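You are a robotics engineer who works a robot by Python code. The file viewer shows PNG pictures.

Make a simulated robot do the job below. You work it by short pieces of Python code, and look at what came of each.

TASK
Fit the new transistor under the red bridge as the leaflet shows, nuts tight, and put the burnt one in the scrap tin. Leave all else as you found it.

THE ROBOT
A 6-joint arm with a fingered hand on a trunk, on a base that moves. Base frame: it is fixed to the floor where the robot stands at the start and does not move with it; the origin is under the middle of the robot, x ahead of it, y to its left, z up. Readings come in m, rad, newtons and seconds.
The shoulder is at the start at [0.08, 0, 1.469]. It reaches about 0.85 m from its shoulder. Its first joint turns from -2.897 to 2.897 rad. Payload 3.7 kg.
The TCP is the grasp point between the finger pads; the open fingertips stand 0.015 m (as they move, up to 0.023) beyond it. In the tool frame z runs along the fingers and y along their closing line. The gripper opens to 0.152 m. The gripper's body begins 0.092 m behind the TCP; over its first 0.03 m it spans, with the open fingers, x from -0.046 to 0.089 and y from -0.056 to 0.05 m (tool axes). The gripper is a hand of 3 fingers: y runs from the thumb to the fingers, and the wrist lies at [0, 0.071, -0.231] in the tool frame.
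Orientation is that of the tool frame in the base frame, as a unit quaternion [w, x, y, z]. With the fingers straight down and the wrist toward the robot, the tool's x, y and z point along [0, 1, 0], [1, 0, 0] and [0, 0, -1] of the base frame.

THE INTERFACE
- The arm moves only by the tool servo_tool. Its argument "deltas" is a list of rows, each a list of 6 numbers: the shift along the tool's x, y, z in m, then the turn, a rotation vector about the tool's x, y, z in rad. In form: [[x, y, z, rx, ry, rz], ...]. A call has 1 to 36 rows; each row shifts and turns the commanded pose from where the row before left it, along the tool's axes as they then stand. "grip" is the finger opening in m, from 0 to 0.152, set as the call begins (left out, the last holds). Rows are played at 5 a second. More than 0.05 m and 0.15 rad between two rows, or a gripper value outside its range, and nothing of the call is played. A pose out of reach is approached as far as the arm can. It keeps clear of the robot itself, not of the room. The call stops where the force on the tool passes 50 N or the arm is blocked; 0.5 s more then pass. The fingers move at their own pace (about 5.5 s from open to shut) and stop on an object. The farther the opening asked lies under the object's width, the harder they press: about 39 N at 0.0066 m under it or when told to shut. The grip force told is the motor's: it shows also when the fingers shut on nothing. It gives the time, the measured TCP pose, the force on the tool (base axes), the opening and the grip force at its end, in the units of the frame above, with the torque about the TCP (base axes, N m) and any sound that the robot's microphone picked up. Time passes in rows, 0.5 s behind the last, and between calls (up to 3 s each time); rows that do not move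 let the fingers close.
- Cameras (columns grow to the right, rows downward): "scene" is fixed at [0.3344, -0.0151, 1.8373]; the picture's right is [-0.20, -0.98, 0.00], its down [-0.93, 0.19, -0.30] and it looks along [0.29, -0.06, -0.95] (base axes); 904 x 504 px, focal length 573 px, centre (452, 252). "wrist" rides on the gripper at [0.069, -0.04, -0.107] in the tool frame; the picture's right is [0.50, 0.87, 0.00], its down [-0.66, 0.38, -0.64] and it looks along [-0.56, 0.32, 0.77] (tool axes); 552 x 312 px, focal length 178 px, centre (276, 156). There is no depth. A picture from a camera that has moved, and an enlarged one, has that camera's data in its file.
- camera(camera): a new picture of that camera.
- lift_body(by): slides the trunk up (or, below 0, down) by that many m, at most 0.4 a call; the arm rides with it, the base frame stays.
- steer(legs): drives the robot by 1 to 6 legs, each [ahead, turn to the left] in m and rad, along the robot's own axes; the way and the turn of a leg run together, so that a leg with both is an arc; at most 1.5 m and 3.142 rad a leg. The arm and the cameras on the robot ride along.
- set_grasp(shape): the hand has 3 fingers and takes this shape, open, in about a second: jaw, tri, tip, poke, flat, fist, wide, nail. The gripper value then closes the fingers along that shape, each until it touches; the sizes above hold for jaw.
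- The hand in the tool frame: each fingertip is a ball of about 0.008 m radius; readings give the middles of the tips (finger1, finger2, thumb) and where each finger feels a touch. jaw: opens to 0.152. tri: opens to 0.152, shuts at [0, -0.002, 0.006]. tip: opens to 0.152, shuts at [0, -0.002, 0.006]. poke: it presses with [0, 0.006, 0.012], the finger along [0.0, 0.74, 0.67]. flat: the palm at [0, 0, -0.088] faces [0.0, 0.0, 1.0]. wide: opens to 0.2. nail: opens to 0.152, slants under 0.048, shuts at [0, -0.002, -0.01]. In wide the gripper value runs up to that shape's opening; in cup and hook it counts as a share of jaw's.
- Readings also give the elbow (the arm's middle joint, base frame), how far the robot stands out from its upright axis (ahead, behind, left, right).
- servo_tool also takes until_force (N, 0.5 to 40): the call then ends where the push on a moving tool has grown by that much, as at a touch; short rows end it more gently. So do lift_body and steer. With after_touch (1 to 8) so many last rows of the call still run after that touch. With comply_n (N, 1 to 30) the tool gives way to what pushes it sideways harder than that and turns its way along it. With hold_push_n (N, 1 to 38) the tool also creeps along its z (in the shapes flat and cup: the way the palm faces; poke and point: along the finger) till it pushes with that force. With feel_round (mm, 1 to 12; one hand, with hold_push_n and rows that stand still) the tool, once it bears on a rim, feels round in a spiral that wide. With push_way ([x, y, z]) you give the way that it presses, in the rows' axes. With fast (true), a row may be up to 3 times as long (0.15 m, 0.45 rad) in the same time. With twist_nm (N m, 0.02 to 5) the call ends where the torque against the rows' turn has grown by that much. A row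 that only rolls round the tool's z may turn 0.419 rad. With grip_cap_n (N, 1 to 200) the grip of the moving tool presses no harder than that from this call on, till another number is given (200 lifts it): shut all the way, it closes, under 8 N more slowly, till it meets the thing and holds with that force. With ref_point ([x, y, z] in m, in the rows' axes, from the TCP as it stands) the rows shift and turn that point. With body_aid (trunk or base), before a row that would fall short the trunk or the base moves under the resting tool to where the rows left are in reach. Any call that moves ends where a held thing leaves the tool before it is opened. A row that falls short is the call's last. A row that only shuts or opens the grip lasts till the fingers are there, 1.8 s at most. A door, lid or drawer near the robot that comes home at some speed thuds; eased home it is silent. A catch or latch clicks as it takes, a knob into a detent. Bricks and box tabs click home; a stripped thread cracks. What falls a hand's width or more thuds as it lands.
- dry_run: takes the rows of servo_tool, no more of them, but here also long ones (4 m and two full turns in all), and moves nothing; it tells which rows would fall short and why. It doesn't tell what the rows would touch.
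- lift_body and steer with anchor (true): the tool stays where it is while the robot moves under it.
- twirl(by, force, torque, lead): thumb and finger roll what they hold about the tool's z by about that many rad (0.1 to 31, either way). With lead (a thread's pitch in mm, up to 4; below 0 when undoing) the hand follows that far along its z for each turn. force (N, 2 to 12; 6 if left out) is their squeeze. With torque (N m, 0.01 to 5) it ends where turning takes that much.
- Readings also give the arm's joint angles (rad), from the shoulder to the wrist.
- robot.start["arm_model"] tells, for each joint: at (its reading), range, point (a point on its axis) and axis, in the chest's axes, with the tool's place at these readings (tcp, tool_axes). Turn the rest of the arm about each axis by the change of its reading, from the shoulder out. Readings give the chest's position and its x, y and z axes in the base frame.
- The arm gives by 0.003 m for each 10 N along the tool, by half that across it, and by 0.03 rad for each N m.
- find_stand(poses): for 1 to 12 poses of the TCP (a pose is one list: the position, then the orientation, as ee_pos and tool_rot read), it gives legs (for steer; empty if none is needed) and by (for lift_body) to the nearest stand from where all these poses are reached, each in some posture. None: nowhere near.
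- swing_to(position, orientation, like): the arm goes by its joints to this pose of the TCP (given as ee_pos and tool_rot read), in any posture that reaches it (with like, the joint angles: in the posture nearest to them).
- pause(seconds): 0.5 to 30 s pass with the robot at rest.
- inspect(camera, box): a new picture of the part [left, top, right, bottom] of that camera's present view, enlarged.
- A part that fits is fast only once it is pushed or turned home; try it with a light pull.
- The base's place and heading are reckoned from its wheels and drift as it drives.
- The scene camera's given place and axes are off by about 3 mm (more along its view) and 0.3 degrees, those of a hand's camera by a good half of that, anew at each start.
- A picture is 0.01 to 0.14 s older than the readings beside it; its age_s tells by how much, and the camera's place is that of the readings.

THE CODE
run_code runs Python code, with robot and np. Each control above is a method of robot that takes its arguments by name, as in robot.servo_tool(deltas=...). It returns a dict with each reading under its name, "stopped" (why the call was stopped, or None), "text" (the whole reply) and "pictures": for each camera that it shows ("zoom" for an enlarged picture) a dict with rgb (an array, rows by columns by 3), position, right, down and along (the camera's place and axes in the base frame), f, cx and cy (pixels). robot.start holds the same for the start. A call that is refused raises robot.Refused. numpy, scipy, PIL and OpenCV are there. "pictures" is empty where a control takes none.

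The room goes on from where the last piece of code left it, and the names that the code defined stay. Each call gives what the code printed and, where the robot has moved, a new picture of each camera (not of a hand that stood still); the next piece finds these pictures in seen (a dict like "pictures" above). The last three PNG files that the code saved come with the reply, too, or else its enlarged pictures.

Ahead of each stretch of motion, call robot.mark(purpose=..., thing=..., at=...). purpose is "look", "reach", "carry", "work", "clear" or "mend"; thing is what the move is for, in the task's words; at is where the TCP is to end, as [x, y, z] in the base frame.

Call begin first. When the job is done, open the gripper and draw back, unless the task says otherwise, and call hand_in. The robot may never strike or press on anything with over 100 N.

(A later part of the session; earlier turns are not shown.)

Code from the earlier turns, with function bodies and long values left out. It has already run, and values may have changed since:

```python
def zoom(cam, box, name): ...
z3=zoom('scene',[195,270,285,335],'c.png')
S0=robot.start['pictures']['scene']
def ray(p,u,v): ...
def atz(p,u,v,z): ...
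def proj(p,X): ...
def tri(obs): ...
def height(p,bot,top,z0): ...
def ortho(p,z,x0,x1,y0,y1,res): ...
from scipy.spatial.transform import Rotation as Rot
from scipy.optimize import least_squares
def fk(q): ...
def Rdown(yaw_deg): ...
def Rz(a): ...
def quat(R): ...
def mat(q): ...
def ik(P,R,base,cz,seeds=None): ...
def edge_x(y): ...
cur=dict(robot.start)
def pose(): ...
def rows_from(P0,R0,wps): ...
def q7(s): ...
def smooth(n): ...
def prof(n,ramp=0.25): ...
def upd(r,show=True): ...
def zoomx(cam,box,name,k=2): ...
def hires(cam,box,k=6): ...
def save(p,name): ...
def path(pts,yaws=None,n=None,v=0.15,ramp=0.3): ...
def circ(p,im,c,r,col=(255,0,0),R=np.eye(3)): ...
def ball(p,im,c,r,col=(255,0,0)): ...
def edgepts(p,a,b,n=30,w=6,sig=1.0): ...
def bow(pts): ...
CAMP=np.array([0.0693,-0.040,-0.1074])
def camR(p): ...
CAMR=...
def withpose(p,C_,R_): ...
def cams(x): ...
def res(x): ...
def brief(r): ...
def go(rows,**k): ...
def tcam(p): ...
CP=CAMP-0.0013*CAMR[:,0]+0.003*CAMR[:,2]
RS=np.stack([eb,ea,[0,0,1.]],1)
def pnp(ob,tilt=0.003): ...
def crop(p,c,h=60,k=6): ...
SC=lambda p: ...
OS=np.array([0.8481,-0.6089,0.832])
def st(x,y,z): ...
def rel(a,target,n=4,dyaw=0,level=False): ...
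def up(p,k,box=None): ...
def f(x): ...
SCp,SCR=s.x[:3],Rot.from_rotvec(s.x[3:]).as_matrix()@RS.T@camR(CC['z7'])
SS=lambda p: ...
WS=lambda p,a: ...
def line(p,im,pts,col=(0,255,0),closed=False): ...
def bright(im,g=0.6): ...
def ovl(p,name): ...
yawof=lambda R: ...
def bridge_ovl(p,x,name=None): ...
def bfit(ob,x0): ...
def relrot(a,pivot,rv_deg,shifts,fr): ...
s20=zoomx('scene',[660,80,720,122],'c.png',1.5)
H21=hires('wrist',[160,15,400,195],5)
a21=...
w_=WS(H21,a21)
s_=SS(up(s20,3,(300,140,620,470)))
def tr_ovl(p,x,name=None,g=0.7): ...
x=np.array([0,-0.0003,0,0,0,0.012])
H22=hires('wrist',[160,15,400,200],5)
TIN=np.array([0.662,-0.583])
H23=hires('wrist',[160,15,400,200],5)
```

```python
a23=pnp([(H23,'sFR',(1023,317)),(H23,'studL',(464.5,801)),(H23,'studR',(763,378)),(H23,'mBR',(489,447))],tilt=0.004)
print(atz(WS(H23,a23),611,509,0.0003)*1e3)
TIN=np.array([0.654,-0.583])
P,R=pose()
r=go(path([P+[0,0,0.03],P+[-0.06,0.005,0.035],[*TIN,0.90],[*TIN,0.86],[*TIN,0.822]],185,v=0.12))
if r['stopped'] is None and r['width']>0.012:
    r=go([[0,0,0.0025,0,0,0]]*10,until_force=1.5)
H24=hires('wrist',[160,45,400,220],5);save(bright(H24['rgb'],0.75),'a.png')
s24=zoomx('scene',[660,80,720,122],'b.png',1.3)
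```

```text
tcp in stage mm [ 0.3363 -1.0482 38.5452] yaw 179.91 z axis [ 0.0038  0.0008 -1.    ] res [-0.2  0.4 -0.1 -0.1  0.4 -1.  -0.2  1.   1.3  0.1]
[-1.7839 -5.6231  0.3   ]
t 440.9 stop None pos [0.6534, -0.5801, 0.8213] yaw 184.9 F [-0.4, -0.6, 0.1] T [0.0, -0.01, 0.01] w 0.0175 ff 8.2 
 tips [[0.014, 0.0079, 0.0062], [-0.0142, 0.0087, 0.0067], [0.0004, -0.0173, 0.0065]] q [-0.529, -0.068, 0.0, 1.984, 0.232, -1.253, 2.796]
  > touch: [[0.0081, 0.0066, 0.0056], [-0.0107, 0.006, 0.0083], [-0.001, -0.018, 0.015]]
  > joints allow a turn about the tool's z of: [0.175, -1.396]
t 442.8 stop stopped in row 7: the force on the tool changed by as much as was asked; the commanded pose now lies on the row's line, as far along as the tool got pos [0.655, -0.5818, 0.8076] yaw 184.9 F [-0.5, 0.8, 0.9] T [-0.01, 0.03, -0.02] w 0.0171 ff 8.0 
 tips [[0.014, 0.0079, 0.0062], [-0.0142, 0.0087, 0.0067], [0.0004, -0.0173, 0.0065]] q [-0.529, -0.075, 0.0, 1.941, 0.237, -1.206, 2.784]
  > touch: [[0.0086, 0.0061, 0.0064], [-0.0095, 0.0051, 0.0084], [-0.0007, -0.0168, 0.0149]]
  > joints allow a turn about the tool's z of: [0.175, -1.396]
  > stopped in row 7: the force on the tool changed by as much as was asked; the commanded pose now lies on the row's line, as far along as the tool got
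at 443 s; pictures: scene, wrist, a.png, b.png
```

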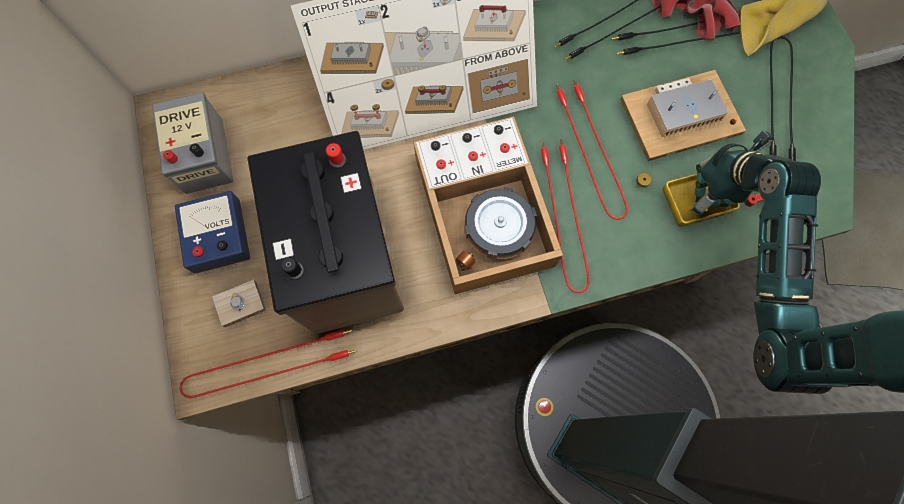

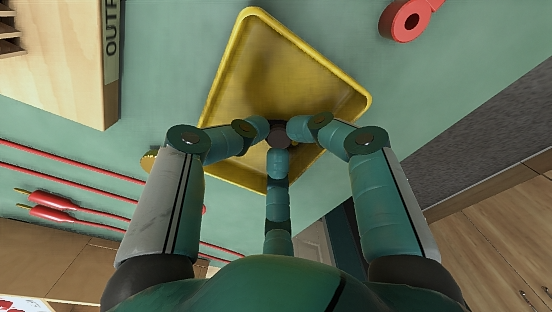

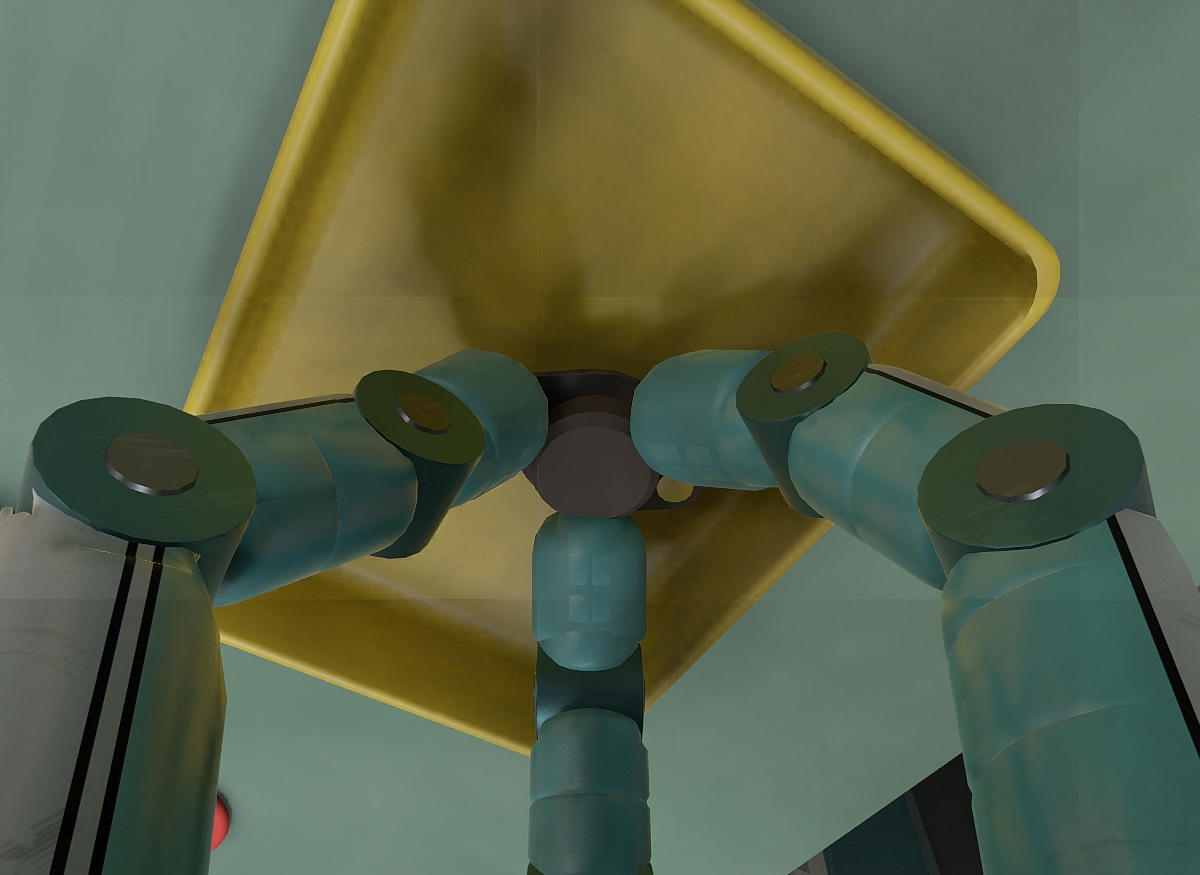

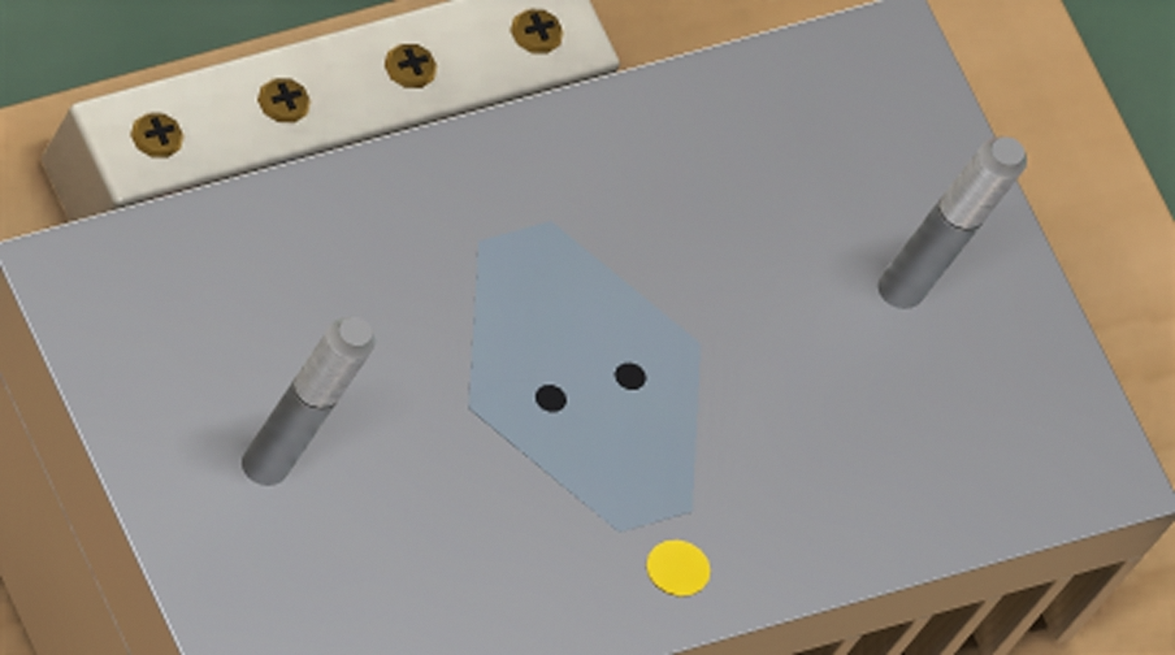

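```python
SB=lambda p: withpose(p,OS+RS@SCp,RS@SCR)
for nm,F_ in (('nominal',lambda p:p),('BA',SC),('stage',SB)):
    c=F_(z3);yd=atz(c,412.5,194.5,0.7985);bh=atz(c,450,308,0.7985);print(nm,(yd+bh)/2,np.linalg.norm(yd-bh),np.degrees(np.arctan2(*(yd-bh)[1::-1])))
    print(' block',[atz(c,*uv,0.796)[:2] for uv in [(237,207),(556,76),(633,299),(309,433)]])
    c=F_(S0);print(' batt',[atz(c,*uv,0.992)[:2] for uv in [(276,315),(400,283),(357,131),(248,157)]],'term',atz(c,290,266,1.02),'table left',atz(c,178,420,0.78),atz(c,136,96,0.78))
zq=zoomx('scene',[130,170,330,340],'a.png',1.6)
N=np.array([0.634,0.326,0.813])
for base in [(0.225,0.06,0.0),(0.225,0.06,-0.3),(0.225,0.09,0.0),(0.23,0.0,0.2)]:
  for yaw in (6,66):
    ok=[]
    for cz in np.arange(1.30,1.48,0.01):
        so=ik(N,Rdown(yaw),base,cz,seeds=[[-0.7,0.6,0.9,0,-1.8,0]])
        if so: ok.append((round(cz,2),so[0]))
    if ok:
        cz,s_=ok[-1] if len(ok)<3 else ok[-2];pts=fk(q7(s_))[2]@Rz(base[2]).T+[base[0],base[1],cz]
        print(base,yaw,ok[0][0],ok[-1][0],np.round(s_,2),'elbow',pts[3],'fore',pts[4],'wrist',pts[5])
    else: print(base,yaw,None)
```

```text
nominal [0.6388 0.3274 0.7985] 0.030111126953174763 11.945844307616953
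 block [array([0.6597, 0.3728]), array([0.6767, 0.2947]), array([0.6182, 0.2822]), array([0.6014, 0.3604])]
 batt [array([0.5512, 0.2087]), array([0.5624, 0.0187]), array([0.8322, 0.043 ]), array([0.8209, 0.2244])] term [0.6133 0.1728 1.02  ] table left [0.4525 0.4557 0.78  ] [1.1335 0.5026 0.78  ]
BA [0.6441 0.3233 0.7985] 0.030114103815580853 11.532484786764922
 block [array([0.6653, 0.3685]), array([0.6817, 0.2904]), array([0.6231, 0.2783]), array([0.607 , 0.3566])]
 batt [array([0.5551, 0.2053]), array([0.5648, 0.0154]), array([0.8349, 0.0377]), array([0.825 , 0.2191])] term [0.6168 0.169  1.02  ] table left [0.4589 0.4529 0.78  ] [1.1406 0.4951 0.78  ]
stage [0.6443 0.3279 0.7985] 0.03010222035335449 11.343311392162743
 block [array([0.6656, 0.3732]), array([0.6819, 0.2948]), array([0.6232, 0.2829]), array([0.6073, 0.3614])]
 batt [array([0.5561, 0.2101]), array([0.5654, 0.0198]), array([0.8353, 0.0415]), array([0.8258, 0.223 ])] term [0.6179 0.1735 1.02  ] table left [0.4592 0.4585 0.78  ] [1.1399 0.4978 0.78  ]
(0.225, 0.06, 0.0) 6 1.38 1.41 [-0.6   0.71  0.52  0.32 -1.85  0.49] elbow [0.5103 0.2005 1.1638] fore [0.5658 0.2386 1.1029] wrist [0.7044 0.3334 1.0437]
(0.225, 0.06, 0.0) 66 1.38 1.4 [-0.75  0.7   0.59 -0.27 -1.93 -0.42] elbow [0.4855 0.2268 1.1506] fore [0.5373 0.2747 1.0935] wrist [0.6628 0.3907 1.0436]
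(0.225, 0.06, -0.3) 6 1.36 1.38 [-0.94  0.73  0.59  0.36 -1.93  0.55] elbow [0.5065 0.1876 1.1403] fore [0.5652 0.2308 1.0862] wrist [0.7044 0.3334 1.0437]
(0.225, 0.06, -0.3) 66 1.36 1.38 [-1.08  0.78  0.49 -0.26 -1.93 -0.39] elbow [0.4911 0.2223 1.1529] fore [0.5411 0.2714 1.0952] wrist [0.6628 0.3907 1.0436]
(0.225, 0.09, 0.0) 6 1.4 1.43 [-0.55  0.66  0.54  0.29 -1.84  0.43] elbow [0.5071 0.2132 1.1717] fore [0.5628 0.2471 1.1085] wrist [0.7044 0.3334 1.0437]
(0.225, 0.09, 0.0) 66 1.4 1.43 [-0.7   0.66  0.54 -0.3  -1.84 -0.44] elbow [0.4857 0.2418 1.171 ] fore [0.5357 0.2839 1.1081] wrist [0.6628 0.3907 1.0436]
(0.23, 0.0, 0.2) 6 1.35 1.37 [-0.48  0.76  0.59  0.38 -1.93  0.6 ] elbow [0.5115 0.1787 1.1365] fore [0.569  0.2249 1.0836] wrist [0.7044 0.3334 1.0437]
(0.23, 0.0, 0.2) 66 1.35 1.36 [-0.61  0.85  0.4  -0.23 -1.91 -0.34] elbow [0.4999 0.2183 1.1599] fore [0.5468 0.268  1.1001] wrist [0.6628 0.3907 1.0436]
at 443 s; pictures: a.png
```

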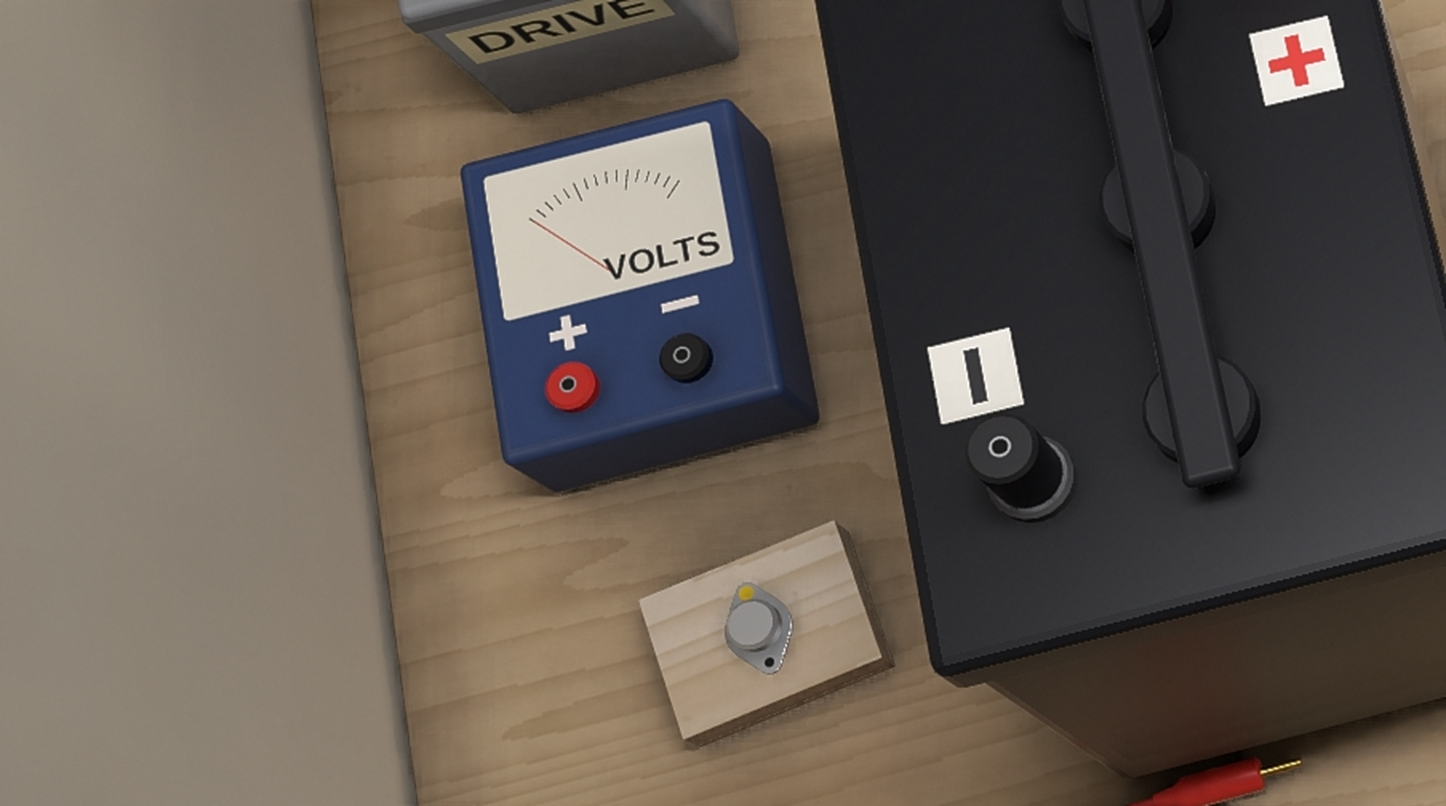

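```python
robot.mark(purpose='clear',thing='burnt transistor in the scrap tin',at=[0.655,-0.582,0.943])
r=go([[0]*6],grip=0.029)
r=upd(robot.lift_body(by=0.135),False);brief(r);print(r['chest position'],r['robot x, y, heading'],r['trunk travel left (down, up)'])
H25=hires('wrist',[230,45,330,110],6);save(up(H25,2),'a.png')
s25=zoomx('scene',[680,185,725,212],'b.png',1.3)
N=np.array([0.642,0.326,0.813]);bB=(0.238,0.10,np.radians(7))
for z in np.arange(0.82,0.89,0.005): print(round(z,3),np.round(ik([*N[:2],z],Rdown(11.6),bB,1.475,seeds=[[-0.4,0.6,0.7,0.2,-1.9,0.3]]),2))
```

```text
t 444.0 stop None pos [0.6548, -0.5818, 0.8071] yaw 184.9 F [-0.4, -1.0, 0.1] T [0.0, -0.01, 0.02] w 0.0273 ff 0.0 
 tips [[0.02, 0.0111, 0.0057], [-0.02, 0.0101, 0.0068], [-0.0002, -0.0236, 0.0069]] q [-0.529, -0.075, 0.0, 1.939, 0.237, -1.204, 2.784]
  > mean force: [-0.1, -0.16, 0.61]
  > joints allow a turn about the tool's z of: [0.175, -1.396]
t 446.2 stop None pos [0.654, -0.5807, 0.9416] yaw 184.9 F [-0.5, 0.4, -0.2] T [-0.02, 0.02, 0.0] w 0.0275 ff 0.1 
 tips [[0.02, 0.0111, 0.0057], [-0.02, 0.0101, 0.0068], [-0.0002, -0.0236, 0.0069]] q [-0.529, -0.075, 0.0, 1.936, 0.237, -1.201, 2.784]
[0.2663, -0.4594, 1.4726] [0.2649, -0.4578, -0.79] [-0.834, 0.006]
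0.82 []
0.825 []
0.83 []
0.835 []
0.84 []
0.845 [[-0.41  0.71  0.33  0.21 -1.71  0.28]]
0.85 [[-0.41  0.66  0.47  0.21 -1.79  0.3 ]]
0.855 [[-0.41  0.63  0.55  0.22 -1.84  0.31]]
0.86 [[-0.41  0.61  0.61  0.22 -1.88  0.32]]
0.865 [[-0.41  0.59  0.66  0.22 -1.92  0.33]]
0.87 [[-0.41  0.57  0.71  0.22 -1.95  0.34]]
0.875 [[-0.41  0.56  0.76  0.23 -1.98  0.35]]
0.88 [[-0.41  0.55  0.79  0.23 -2.01  0.35]]
0.885 []
0.89 []
at 446 s; pictures: scene, wrist, a.png, b.png
```

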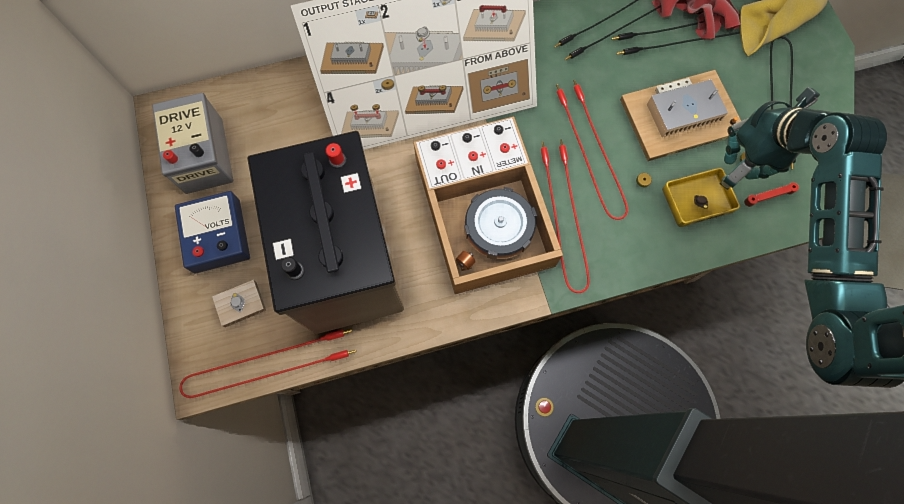

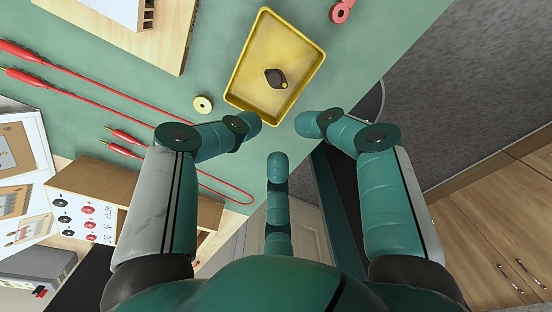

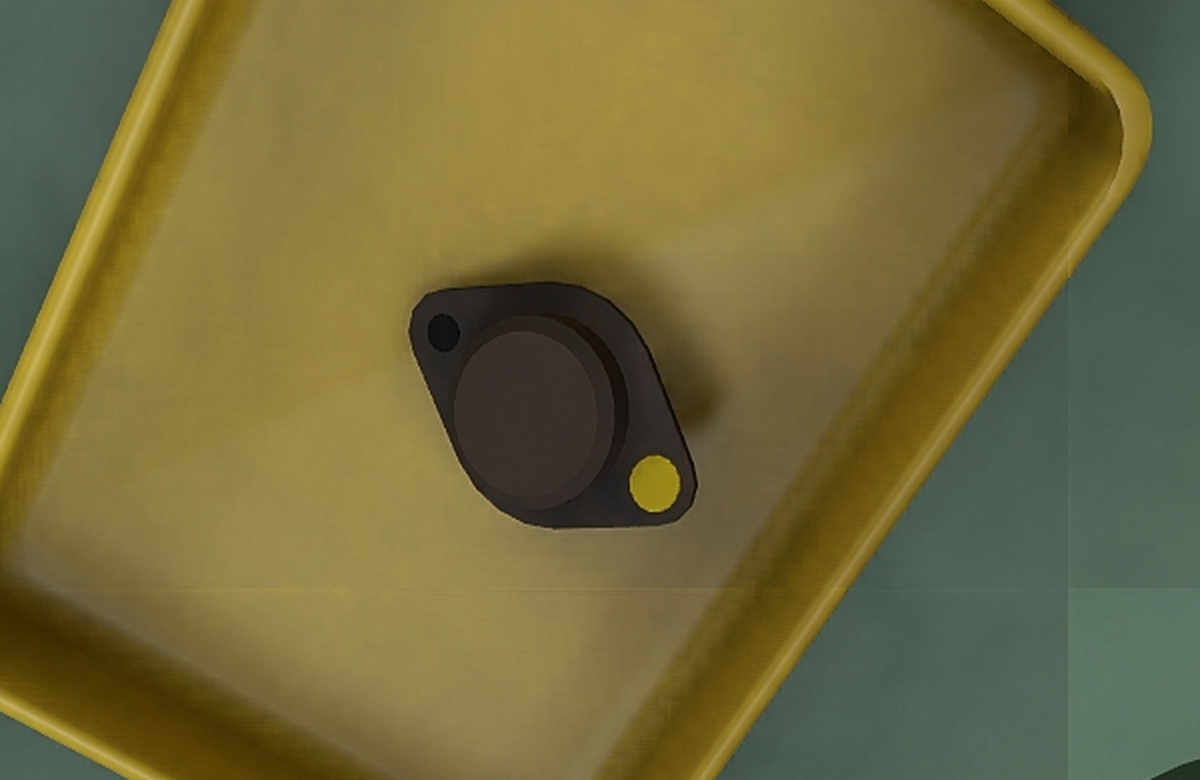

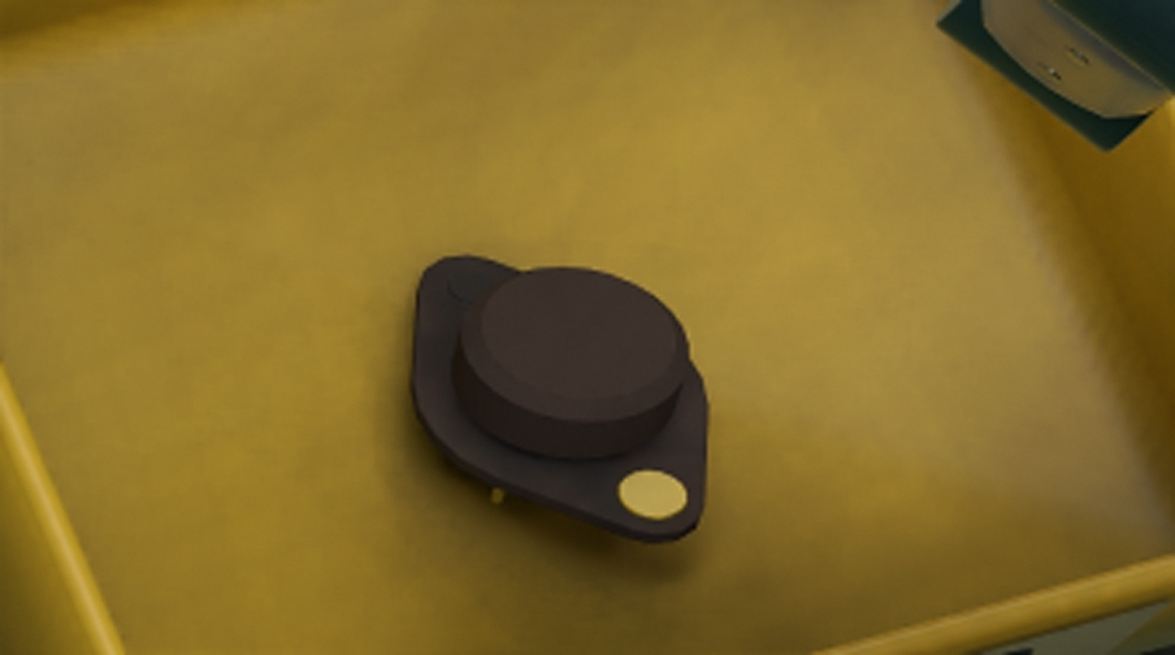

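```python
bA=(0.2663,-0.4594,-0.7915)
Pl=Rz(-bB[2])@(np.array([*N[:2],0.869])-[bB[0],bB[1],0]);print(Pl)
Pt=Rz(bA[2])@Pl+[bA[0],bA[1],0];yt=11.6-7+np.degrees(bA[2])+360;print(Pt,yt)
P0,R0=pose();y0=yawof(R0)
wps=[(P0+(Pt-P0)*np.array([s,s,s**1.3]),Rdown(y0+(yt-y0)*s)) for s in prof(23)]
rows=rows_from(P0,R0,wps);print(np.linalg.norm(np.array(rows)[:,3:],axis=1).max())
d=robot.dry_run(deltas=rows)['text'];print(d)
def arc(b,xy,back=False):
    d=np.array(xy)-b[:2];ch=np.arctan2(*(-d if back else d)[::-1]);h=(ch-b[2]+np.pi)%(2*np.pi)-np.pi
    return [float(np.linalg.norm(d)/np.sinc(h/np.pi)*(-1 if back else 1)),float(2*h)]
l1=arc(np.array(bA),[-0.04,0.066],True);l2=[0.0,float(bB[2]-bA[2]-l1[1])];print(l1,l2)
if d.startswith('every'):
    robot.mark(purpose='reach',thing='new transistor',at=[*map(float,N)])
    r=go(rows,grip=0.031)
    if r['stopped'] is None:
        r=upd(robot.steer(legs=[l1,l2]))
```

```text
[0.4285 0.1751 0.869 ]
[ 0.692  -0.6412  0.869 ] 319.25039051539534
0.135803564612699
every row is in reach
fingertips at the last pose, as now bent (base frame): [[0.713, -0.634, 0.864], [0.687, -0.664, 0.864], [0.674, -0.627, 0.863]]
[-0.6146231644361589, -0.5029645345780427] [0.0, 1.4166375822176458]
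t 451.0 stop None pos [0.6908, -0.6423, 0.8699] yaw 319.2 F [0.3, 0.0, 0.4] T [-0.01, -0.02, 0.01] w 0.0297 ff 0.0 
 tips [[0.0208, 0.012, 0.0056], [-0.0215, 0.0117, 0.0058], [0.0007, -0.0239, 0.0075]] q [-0.405, 0.572, 0.0, 0.717, 0.227, -1.957, 0.337]
  > joints allow a turn about the tool's z of: [2.618, -3.316]
t: 458.1
ee_pos: [0.3685, 0.2861, 0.8703]
tool_rot: [-0.001, 0.637, 0.771, 0.0]
wrist_force: [-0.6, -0.2, 0.2]
ft_torque: [0.05, -0.03, 0.01]
width: 0.0297
finger_force: 0.1
shape: tip
fingertips: [[0.0208, 0.012, 0.0056], [-0.0215, 0.0117, 0.0058], [0.0007, -0.0239, 0.0075]]
joint angles: [-0.407, 0.572, 0.0, 0.719, 0.227, -1.955, 0.34]
elbow: [0.2299, 0.1795, 1.2049]
trunk travel left (down, up): [-0.834, 0.006]
robot x, y, heading: [-0.0401, 0.0669, 0.109]
stands out: [0.559, 0.268, 0.304, 0.304]
chest position: [-0.0369, 0.0649, 1.4738]
chest axes: [[0.9939, 0.1101, 0.0], [-0.1101, 0.9939, 0.0001], [0.0, -0.0001, 1.0]]
at 458 s; pictures: scene, wrist
```

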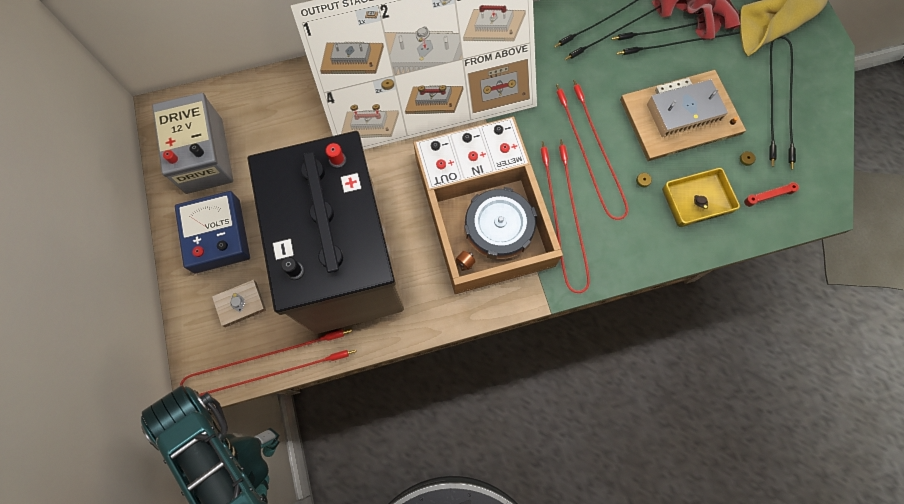

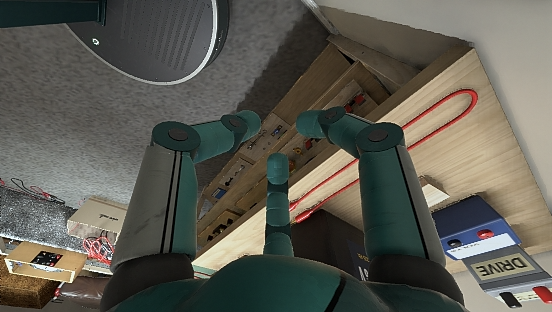

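```python
H26=hires('wrist',[260,0,552,280],4);save(H26,'a.png')
def WB(p): P,R=p['tcp'];return withpose(p,(P+R@CAMP+p['position'])/2+R@(CP-CAMP),Rot.from_matrix([camR(p),R@CAMR]).mean().as_matrix())
c=WB(H26)
print('table corner',atz(c,(474-260)*4,48*4,0.78),'block FL',atz(c,(426-260)*4,184*4,0.796),'block BL',atz(c,(449-260)*4,196*4,0.796))
```

```text
table corner [0.4792 0.444  0.78  ] block FL [0.6234 0.3365 0.796 ] block BL [0.6826 0.349  0.796 ]
at 458 s; pictures: a.png
```

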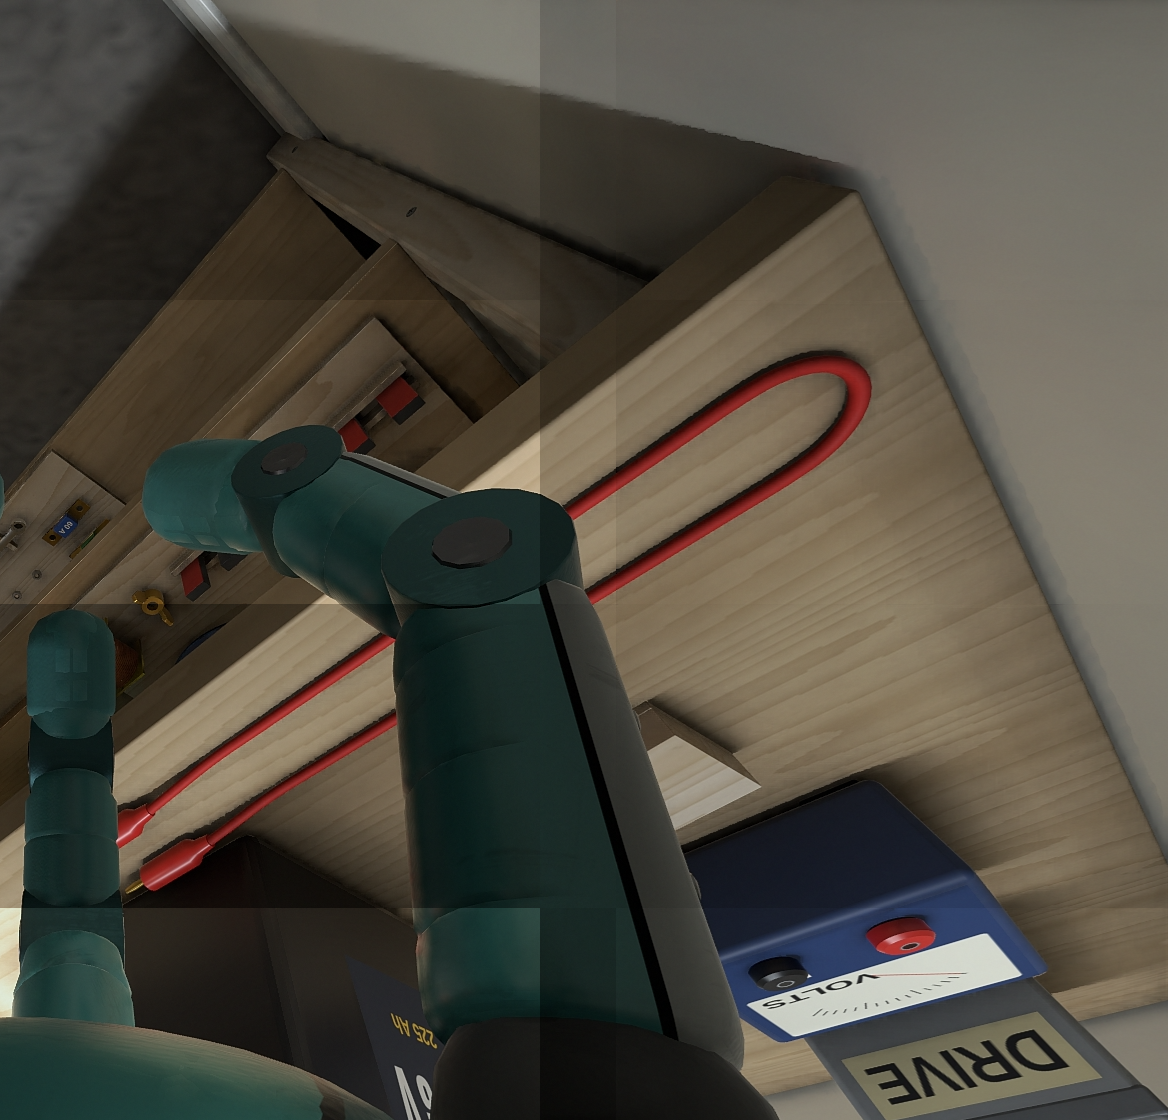

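```python
zc=robot.inspect(camera='scene',box=[140,370,230,430])['pictures']['zoom'];save(zc,'b.png')
for zt_ in (0.779,0.781,0.783):
    A=np.array([atz(c,857,192,zt_),atz(c,672,735,zt_+.016),atz(c,762,786,zt_+.016),atz(c,650,702,zt_),atz(c,872,780,zt_)])[:,:2]
    B=np.array([atz(SB(S0),177.5,420,zt_),atz(SB(z3),309,433,zt_+.016),atz(SB(z3),237,207,zt_+.016),atz(SB(z3),331,447,zt_),atz(SB(zq),553/1.6,492/1.6,zt_)])[:,:2]
    f=lambda x:((B@Rz(x[2])[:2,:2].T+x[:2])-A).ravel();s=least_squares(f,[0,0,0]);print(zt_,s.x,np.degrees(s.x[2]),np.round(s.fun*1e3,1),Rz(s.x[2])[:2,:2]@[0.6443,0.3279]+s.x[:2])
e1,e2=atz(c,857,192,0.781),atz(c,115,757,0.781);print('edge dir',np.degrees(np.arctan2(*(e1-e2)[1::-1]))-90,e1,e2)
e3=atz(c,1160,868,0.781);print('left edge',np.degrees(np.arctan2(*(e3-e1)[1::-1])),e3)
print('batt',atz(c,247,836,0.781),'leg foot',atz(c,268,155,0),atz(c,288,134,0),'skirt',atz(c,160,0,0),atz(c,288,134,0))
for z in (0.08,0.12,0.16): print(z,atz(c,280,168,z),atz(c,0,510,z))
```

```text
0.779 [ 0.0083  0.0006 -0.0363] -2.0771461101907387 [ 4.  -1.3  1.7  1.4 -0.6 -0.4  1.5  0.7 -6.6 -0.4] [0.6641 0.3049]
0.781 [ 0.0054  0.0012 -0.0366] -2.0960776843831916 [ 2.6 -0.7  1.8  1.2  0.  -0.6  1.3  0.4 -5.7 -0.3] [0.6612 0.3053]
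0.783 [ 0.0025  0.0019 -0.0369] -2.1154523009969233 [ 1.2  0.   1.9  0.9  0.7 -0.8  1.1  0.2 -4.8 -0.2] [0.6584 0.3058]
edge dir 1.9982088248668504 [0.4785 0.4437 0.781 ] [0.4878 0.1792 0.781 ]
left edge 1.7088756777543215 [0.9414 0.4575 0.781 ]
batt [0.575  0.1779 0.781 ] leg foot [0.5688 0.4115 0.    ] [0.5701 0.4391 0.    ] skirt [0.3782 0.4244 0.    ] [0.5701 0.4391 0.    ]
0.08 [0.5671 0.4069 0.08  ] [ 0.5968 -0.1218  0.08  ]
0.12 [0.5559 0.4041 0.12  ] [ 0.5843 -0.101   0.12  ]
0.16 [0.5448 0.4013 0.16  ] [ 0.5718 -0.0802  0.16  ]
at 458 s; pictures: b.png
```

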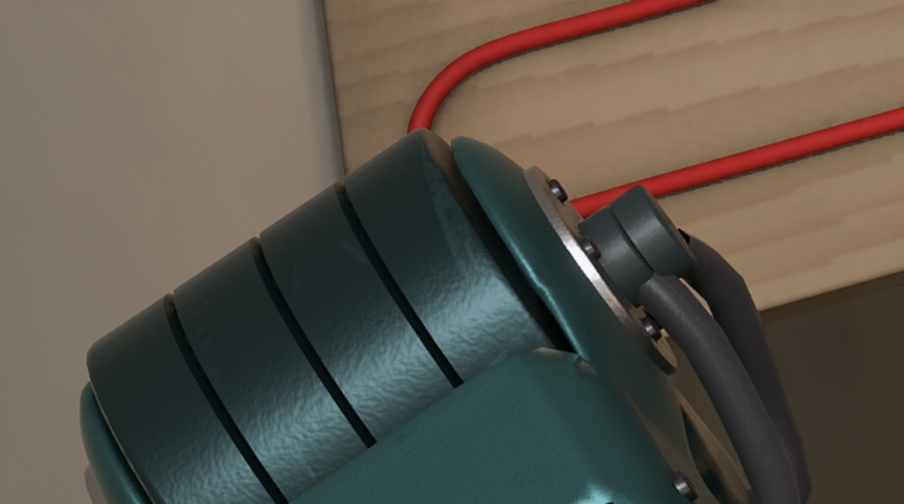

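```python
def base_now(): cp=cur['chest position'];return np.array([cp[0],cp[1],np.arctan2(cur['chest axes'][0][1],cur['chest axes'][0][0])])
def after(b,leg):
    L,t=leg;ch=L*np.sinc(t/2/np.pi);return np.array([b[0]+ch*np.cos(b[2]+t/2),b[1]+ch*np.sin(b[2]+t/2),b[2]+t])
b0=base_now();P,R=pose();Pl=Rz(-b0[2])@(P-[b0[0],b0[1],0]);N=np.array([0.661,0.306,0.813])
f=lambda l:(Rz(after(b0,l)[2])@Pl)[:2]+after(b0,l)[:2]-N[:2]
l3=[float(v) for v in least_squares(f,[0.28,0]).x];print(l3,after(b0,l3))
robot.mark(purpose='reach',thing='new transistor',at=[*map(float,N)])
r=upd(robot.steer(legs=[l3]))
H27=hires('wrist',[205,55,355,165],6);save(up(H27,1.4),'a.png')
```

```text
[0.28924114796692735, -0.021656625613720393] [0.2509 0.0936 0.0887]
t: 460.6
ee_pos: [0.6652, 0.3062, 0.8687]
tool_rot: [-0.002, 0.647, 0.762, 0.0]
wrist_force: [-0.5, 0.9, -0.2]
ft_torque: [-0.01, 0.02, -0.02]
width: 0.0297
finger_force: 0.1
shape: tip
fingertips: [[0.0208, 0.012, 0.0056], [-0.0215, 0.0117, 0.0058], [0.0007, -0.0239, 0.0075]]
joint angles: [-0.407, 0.571, 0.0, 0.719, 0.227, -1.955, 0.34]
elbow: [0.5201, 0.2021, 1.2062]
trunk travel left (down, up): [-0.834, 0.006]
robot x, y, heading: [0.2531, 0.094, 0.08]
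stands out: [0.56, 0.268, 0.304, 0.304]
chest position: [0.2538, 0.0952, 1.4744]
chest axes: [[0.9965, 0.0836, -0.0014], [-0.0836, 0.9965, -0.0001], [0.0014, 0.0002, 1.0]]
at 461 s; pictures: scene, wrist, a.png
```

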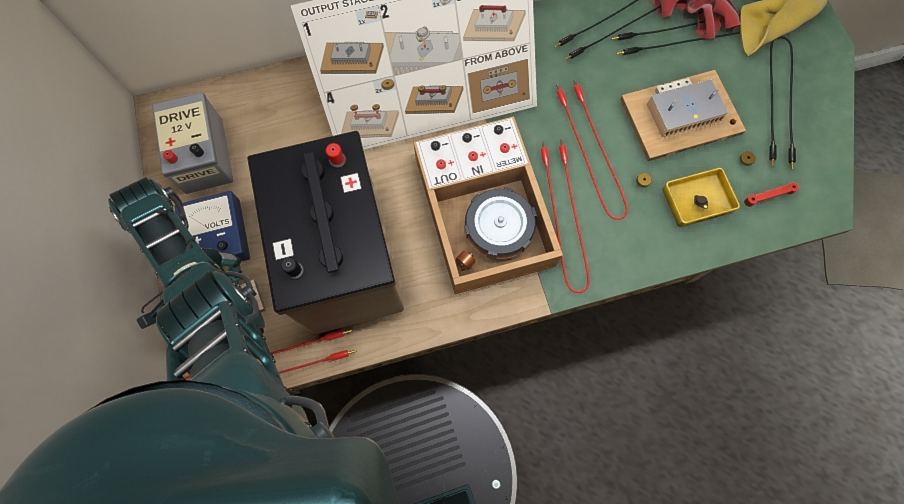

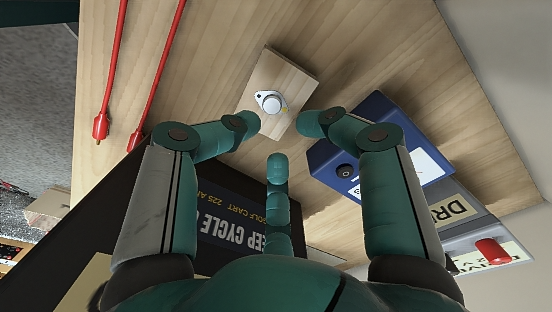

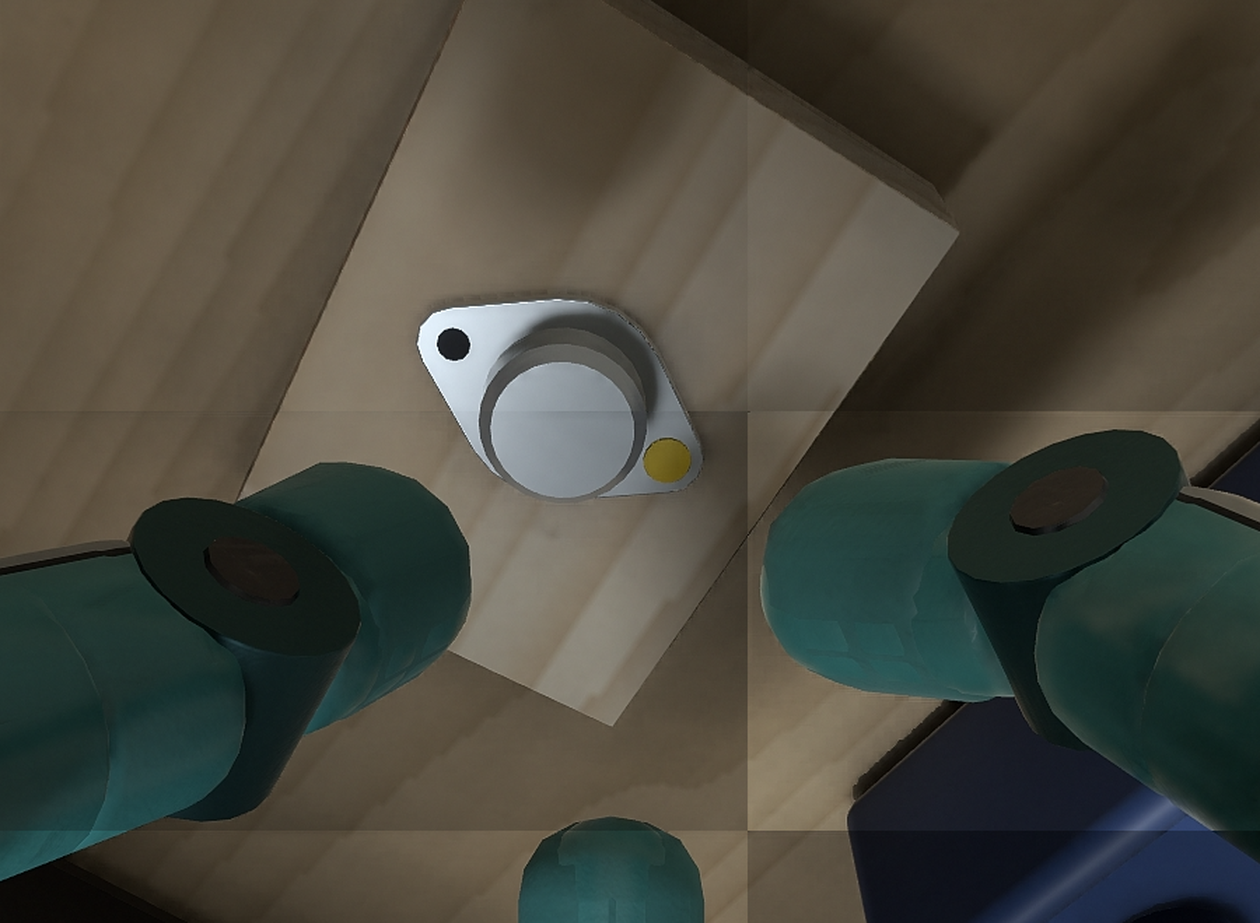

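```python
U27=up(H27,1.4);c=WB(U27)
for z in (0.795,0.797,0.799):
    yd,bh=atz(c,667.5,460.5,z+.0024),atz(c,453.5,344,z+.0024);k1,k2=atz(c,960,233,z),atz(c,613,727,z)
    print(z,(yd+bh)/2,np.linalg.norm(yd-bh),np.degrees(np.arctan2(*(yd-bh)[1::-1])),'block',np.linalg.norm(k1-k2),np.degrees(np.arctan2(*(k1-k2)[1::-1]))-90,'can',atz(c,562.5,430,z+.01))
P,R=pose();print(yawof(R),R[:,2])
b0=base_now()
for cz in (1.42,1.425,1.43,1.435):
    print(cz,[(round(z,3),np.round(s[[2,4]],2)) for z in (0.812,0.817,0.822,0.827,0.832,0.837) for s in ik([0.658,0.305,z],Rdown(9.3),b0,cz,seeds=[[-0.4,0.6,0.7,0.2,-1.9,0.3]])])
```

```text
0.795 [0.6597 0.3032 0.7974] 0.030144384745759697 9.508003025805582 block 0.08053127473828592 9.674366580480552 can [0.6597 0.3032 0.805 ]
0.797 [0.6592 0.3039 0.7994] 0.02980368196102311 9.508003025805703 block 0.07963326064029298 9.674366580480637 can [0.6592 0.304  0.807 ]
0.799 [0.6586 0.3046 0.8014] 0.029462979176286614 9.508003025805579 block 0.07873524654230014 9.674366580480637 can [0.6586 0.3047 0.809 ]
9.332294286009917 [-0.0031  0.0026 -1.    ]
1.42 [(0.812, array([ 0.76, -1.96])), (0.817, array([ 0.8 , -1.99]))]
1.425 [(0.812, array([ 0.72, -1.93])), (0.817, array([ 0.76, -1.96])), (0.822, array([ 0.8 , -1.99]))]
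1.43 [(0.812, array([ 0.67, -1.9 ])), (0.817, array([ 0.72, -1.93])), (0.822, array([ 0.76, -1.96])), (0.827, array([ 0.8 , -1.99]))]
1.435 [(0.812, array([ 0.62, -1.87])), (0.817, array([ 0.67, -1.9 ])), (0.822, array([ 0.72, -1.93])), (0.827, array([ 0.76, -1.96])), (0.832, array([ 0.8 , -1.99]))]
at 461 s; pictures: none, as the robot has not moved
```

```python
N=np.array([0.6594,0.3036,0.8128])
robot.mark(purpose='reach',thing='new transistor',at=[*map(float,N)])
r=upd(robot.lift_body(by=-0.041),False);brief(r)
H28=hires('wrist',[205,55,355,175],6);U28=up(H28,1.4);save(U28,'a.png')
```

```text
t 461.7 stop None pos [0.664, 0.305, 0.8292] yaw 9.3 F [-1.5, 0.3, -0.7] T [0.0, 0.02, 0.01] w 0.0297 ff 0.1 
 tips [[0.0208, 0.012, 0.0056], [-0.0215, 0.0117, 0.0058], [0.0007, -0.0239, 0.0075]] q [-0.407, 0.571, 0.0, 0.723, 0.227, -1.958, 0.34]
at 462 s; pictures: scene, wrist, a.png
```

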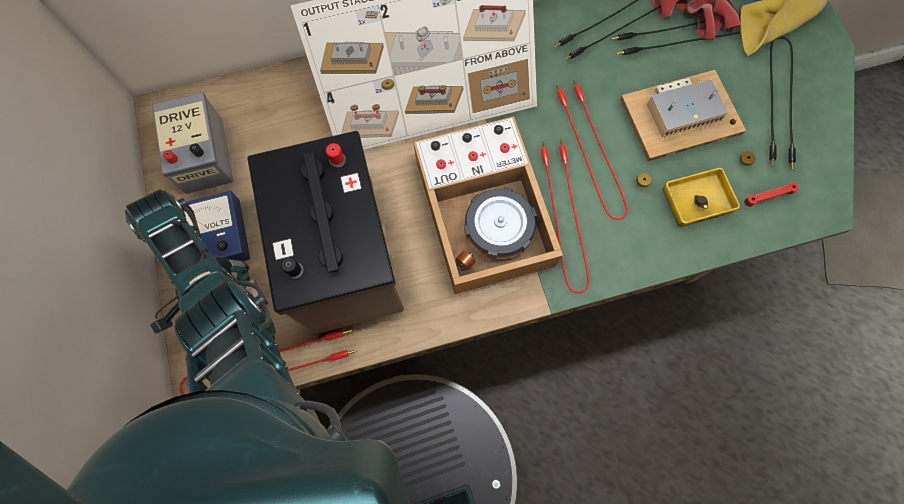

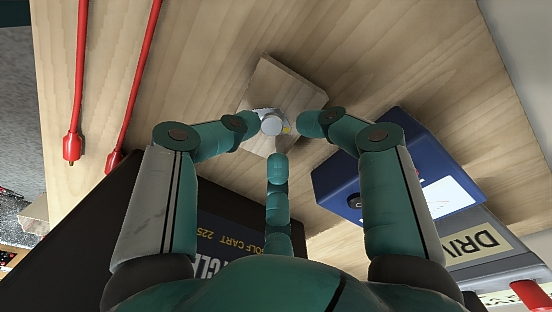

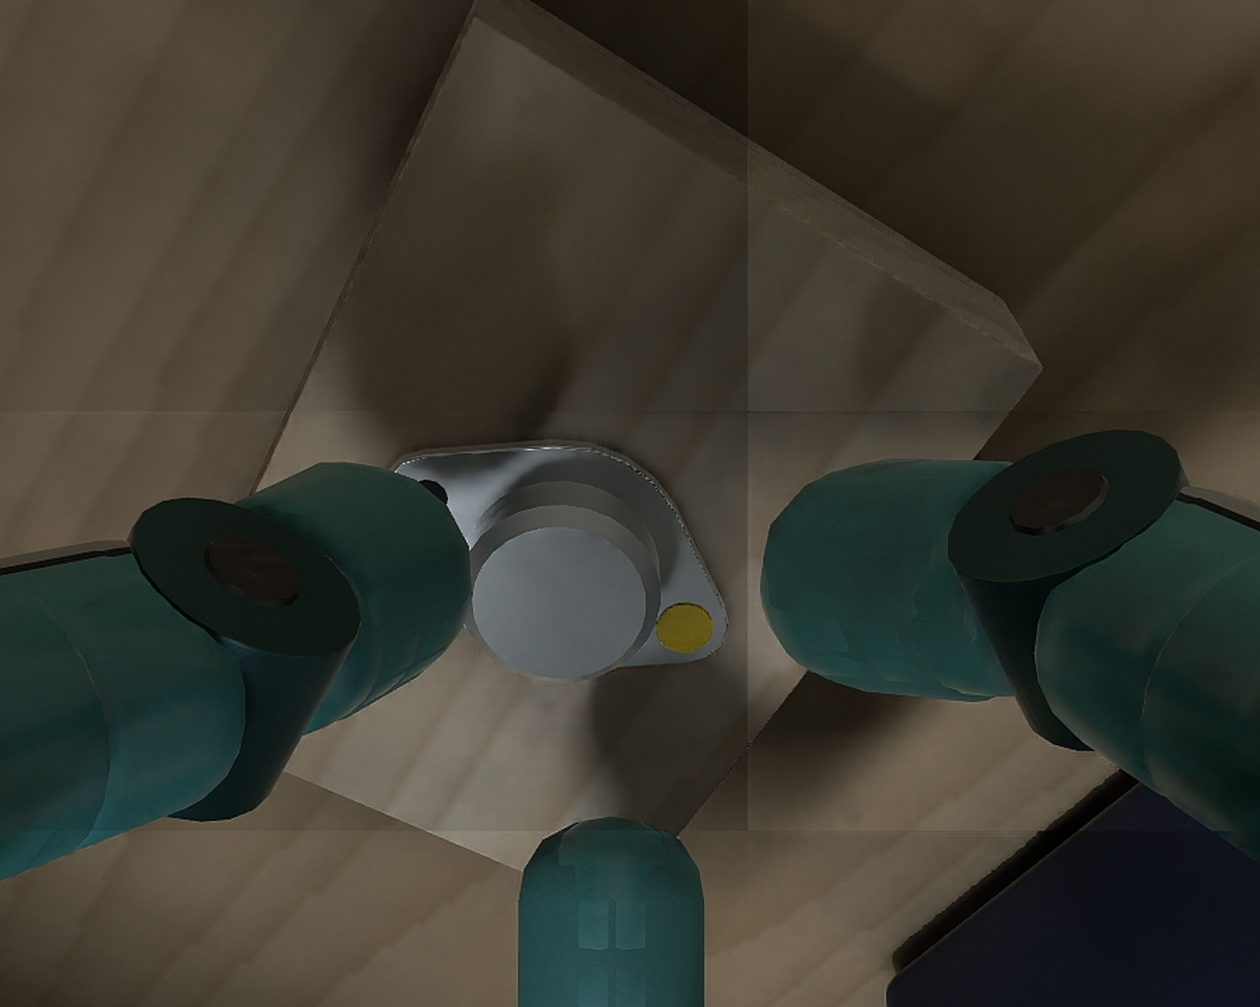

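```python
RN=Rz(np.radians(189.6));TM=dict(yd=[-.015,0,.0025],bh=[.015,0,.0024],top=[0,0,.0100])
BM=dict(FL=[.03,-.04,0],BL=[-.03,-.04,0],BR=[-.03,.04,0])
ob=[(0,U27,'yd',(667.5,460.5)),(0,U27,'bh',(453.5,344)),(0,U27,'top',(562.5,430)),(0,U27,'BL',(960,233)),(0,U27,'BR',(613,727)),
    (1,U28,'yd',(684.5,627.5)),(1,U28,'bh',(428.5,496)),(1,U28,'top',(559,602.5)),(1,U28,'BL',(1043,369)),(1,U28,'FL',(474,15))]
R0=RN.T@pose()[1]
def f(x):
    Rt=Rot.from_rotvec(x[6:9]).as_matrix()@R0
    return np.r_[np.concatenate([proj(tcam(p),Rt.T@((np.array(TM[k]) if k in TM else np.array(BM[k])+[x[9],x[10],0])-x[3*i:3*i+3]))-np.array(uv) for i,p,k,uv in ob]),x[6:8]/0.003]
s=least_squares(f,[0,0,.07,0,0,.03,0,0,0,0,0],x_scale=1e-3);print(s.x*1e3,np.round(s.fun,1))
a28=(s.x[3:6],Rot.from_rotvec(s.x[6:9]).as_matrix()@R0);print(yawof(a28[1]),a28[1][:,2])
rows=rel(a28,[0.0003,0,0.0165],6,dyaw=180-yawof(a28[1]),level=True);print(np.array(rows));print(robot.dry_run(deltas=rows)['text'])
```

```text
[-5.6028 -1.0249 72.4965 -5.4274 -0.5411 32.4441  0.9521 -1.6486 -0.6431 -0.2171  0.3839] [ 0.9 -0.  -0.1 -0.2  0.   0.1 -0.1  0.1 -0.8 -0.   1.3 -0.3 -1.7  0.7 -0.2 -0.2 -0.2 -0.7  0.7  0.4  0.3 -0.5]
179.69516309435122 [ 0.0029 -0.0006 -1.    ]
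[[-0.0001 -0.0006  0.0011 -0.0003 -0.0001 -0.0006]
 [-0.0002 -0.0018  0.0032 -0.0009 -0.0002 -0.0017]
 [-0.0002 -0.0022  0.0038 -0.0011 -0.0002 -0.002 ]
 [-0.0001 -0.0011  0.0038 -0.0006 -0.0001 -0.0011]
 [ 0.      0.      0.0031  0.      0.      0.    ]
 [ 0.      0.      0.001   0.      0.      0.    ]]
every row is in reach
fingertips at the last pose, as now bent (base frame): [[0.666, 0.326, 0.807], [0.674, 0.285, 0.806], [0.635, 0.3, 0.805]]
at 462 s; pictures: scene, wrist
```

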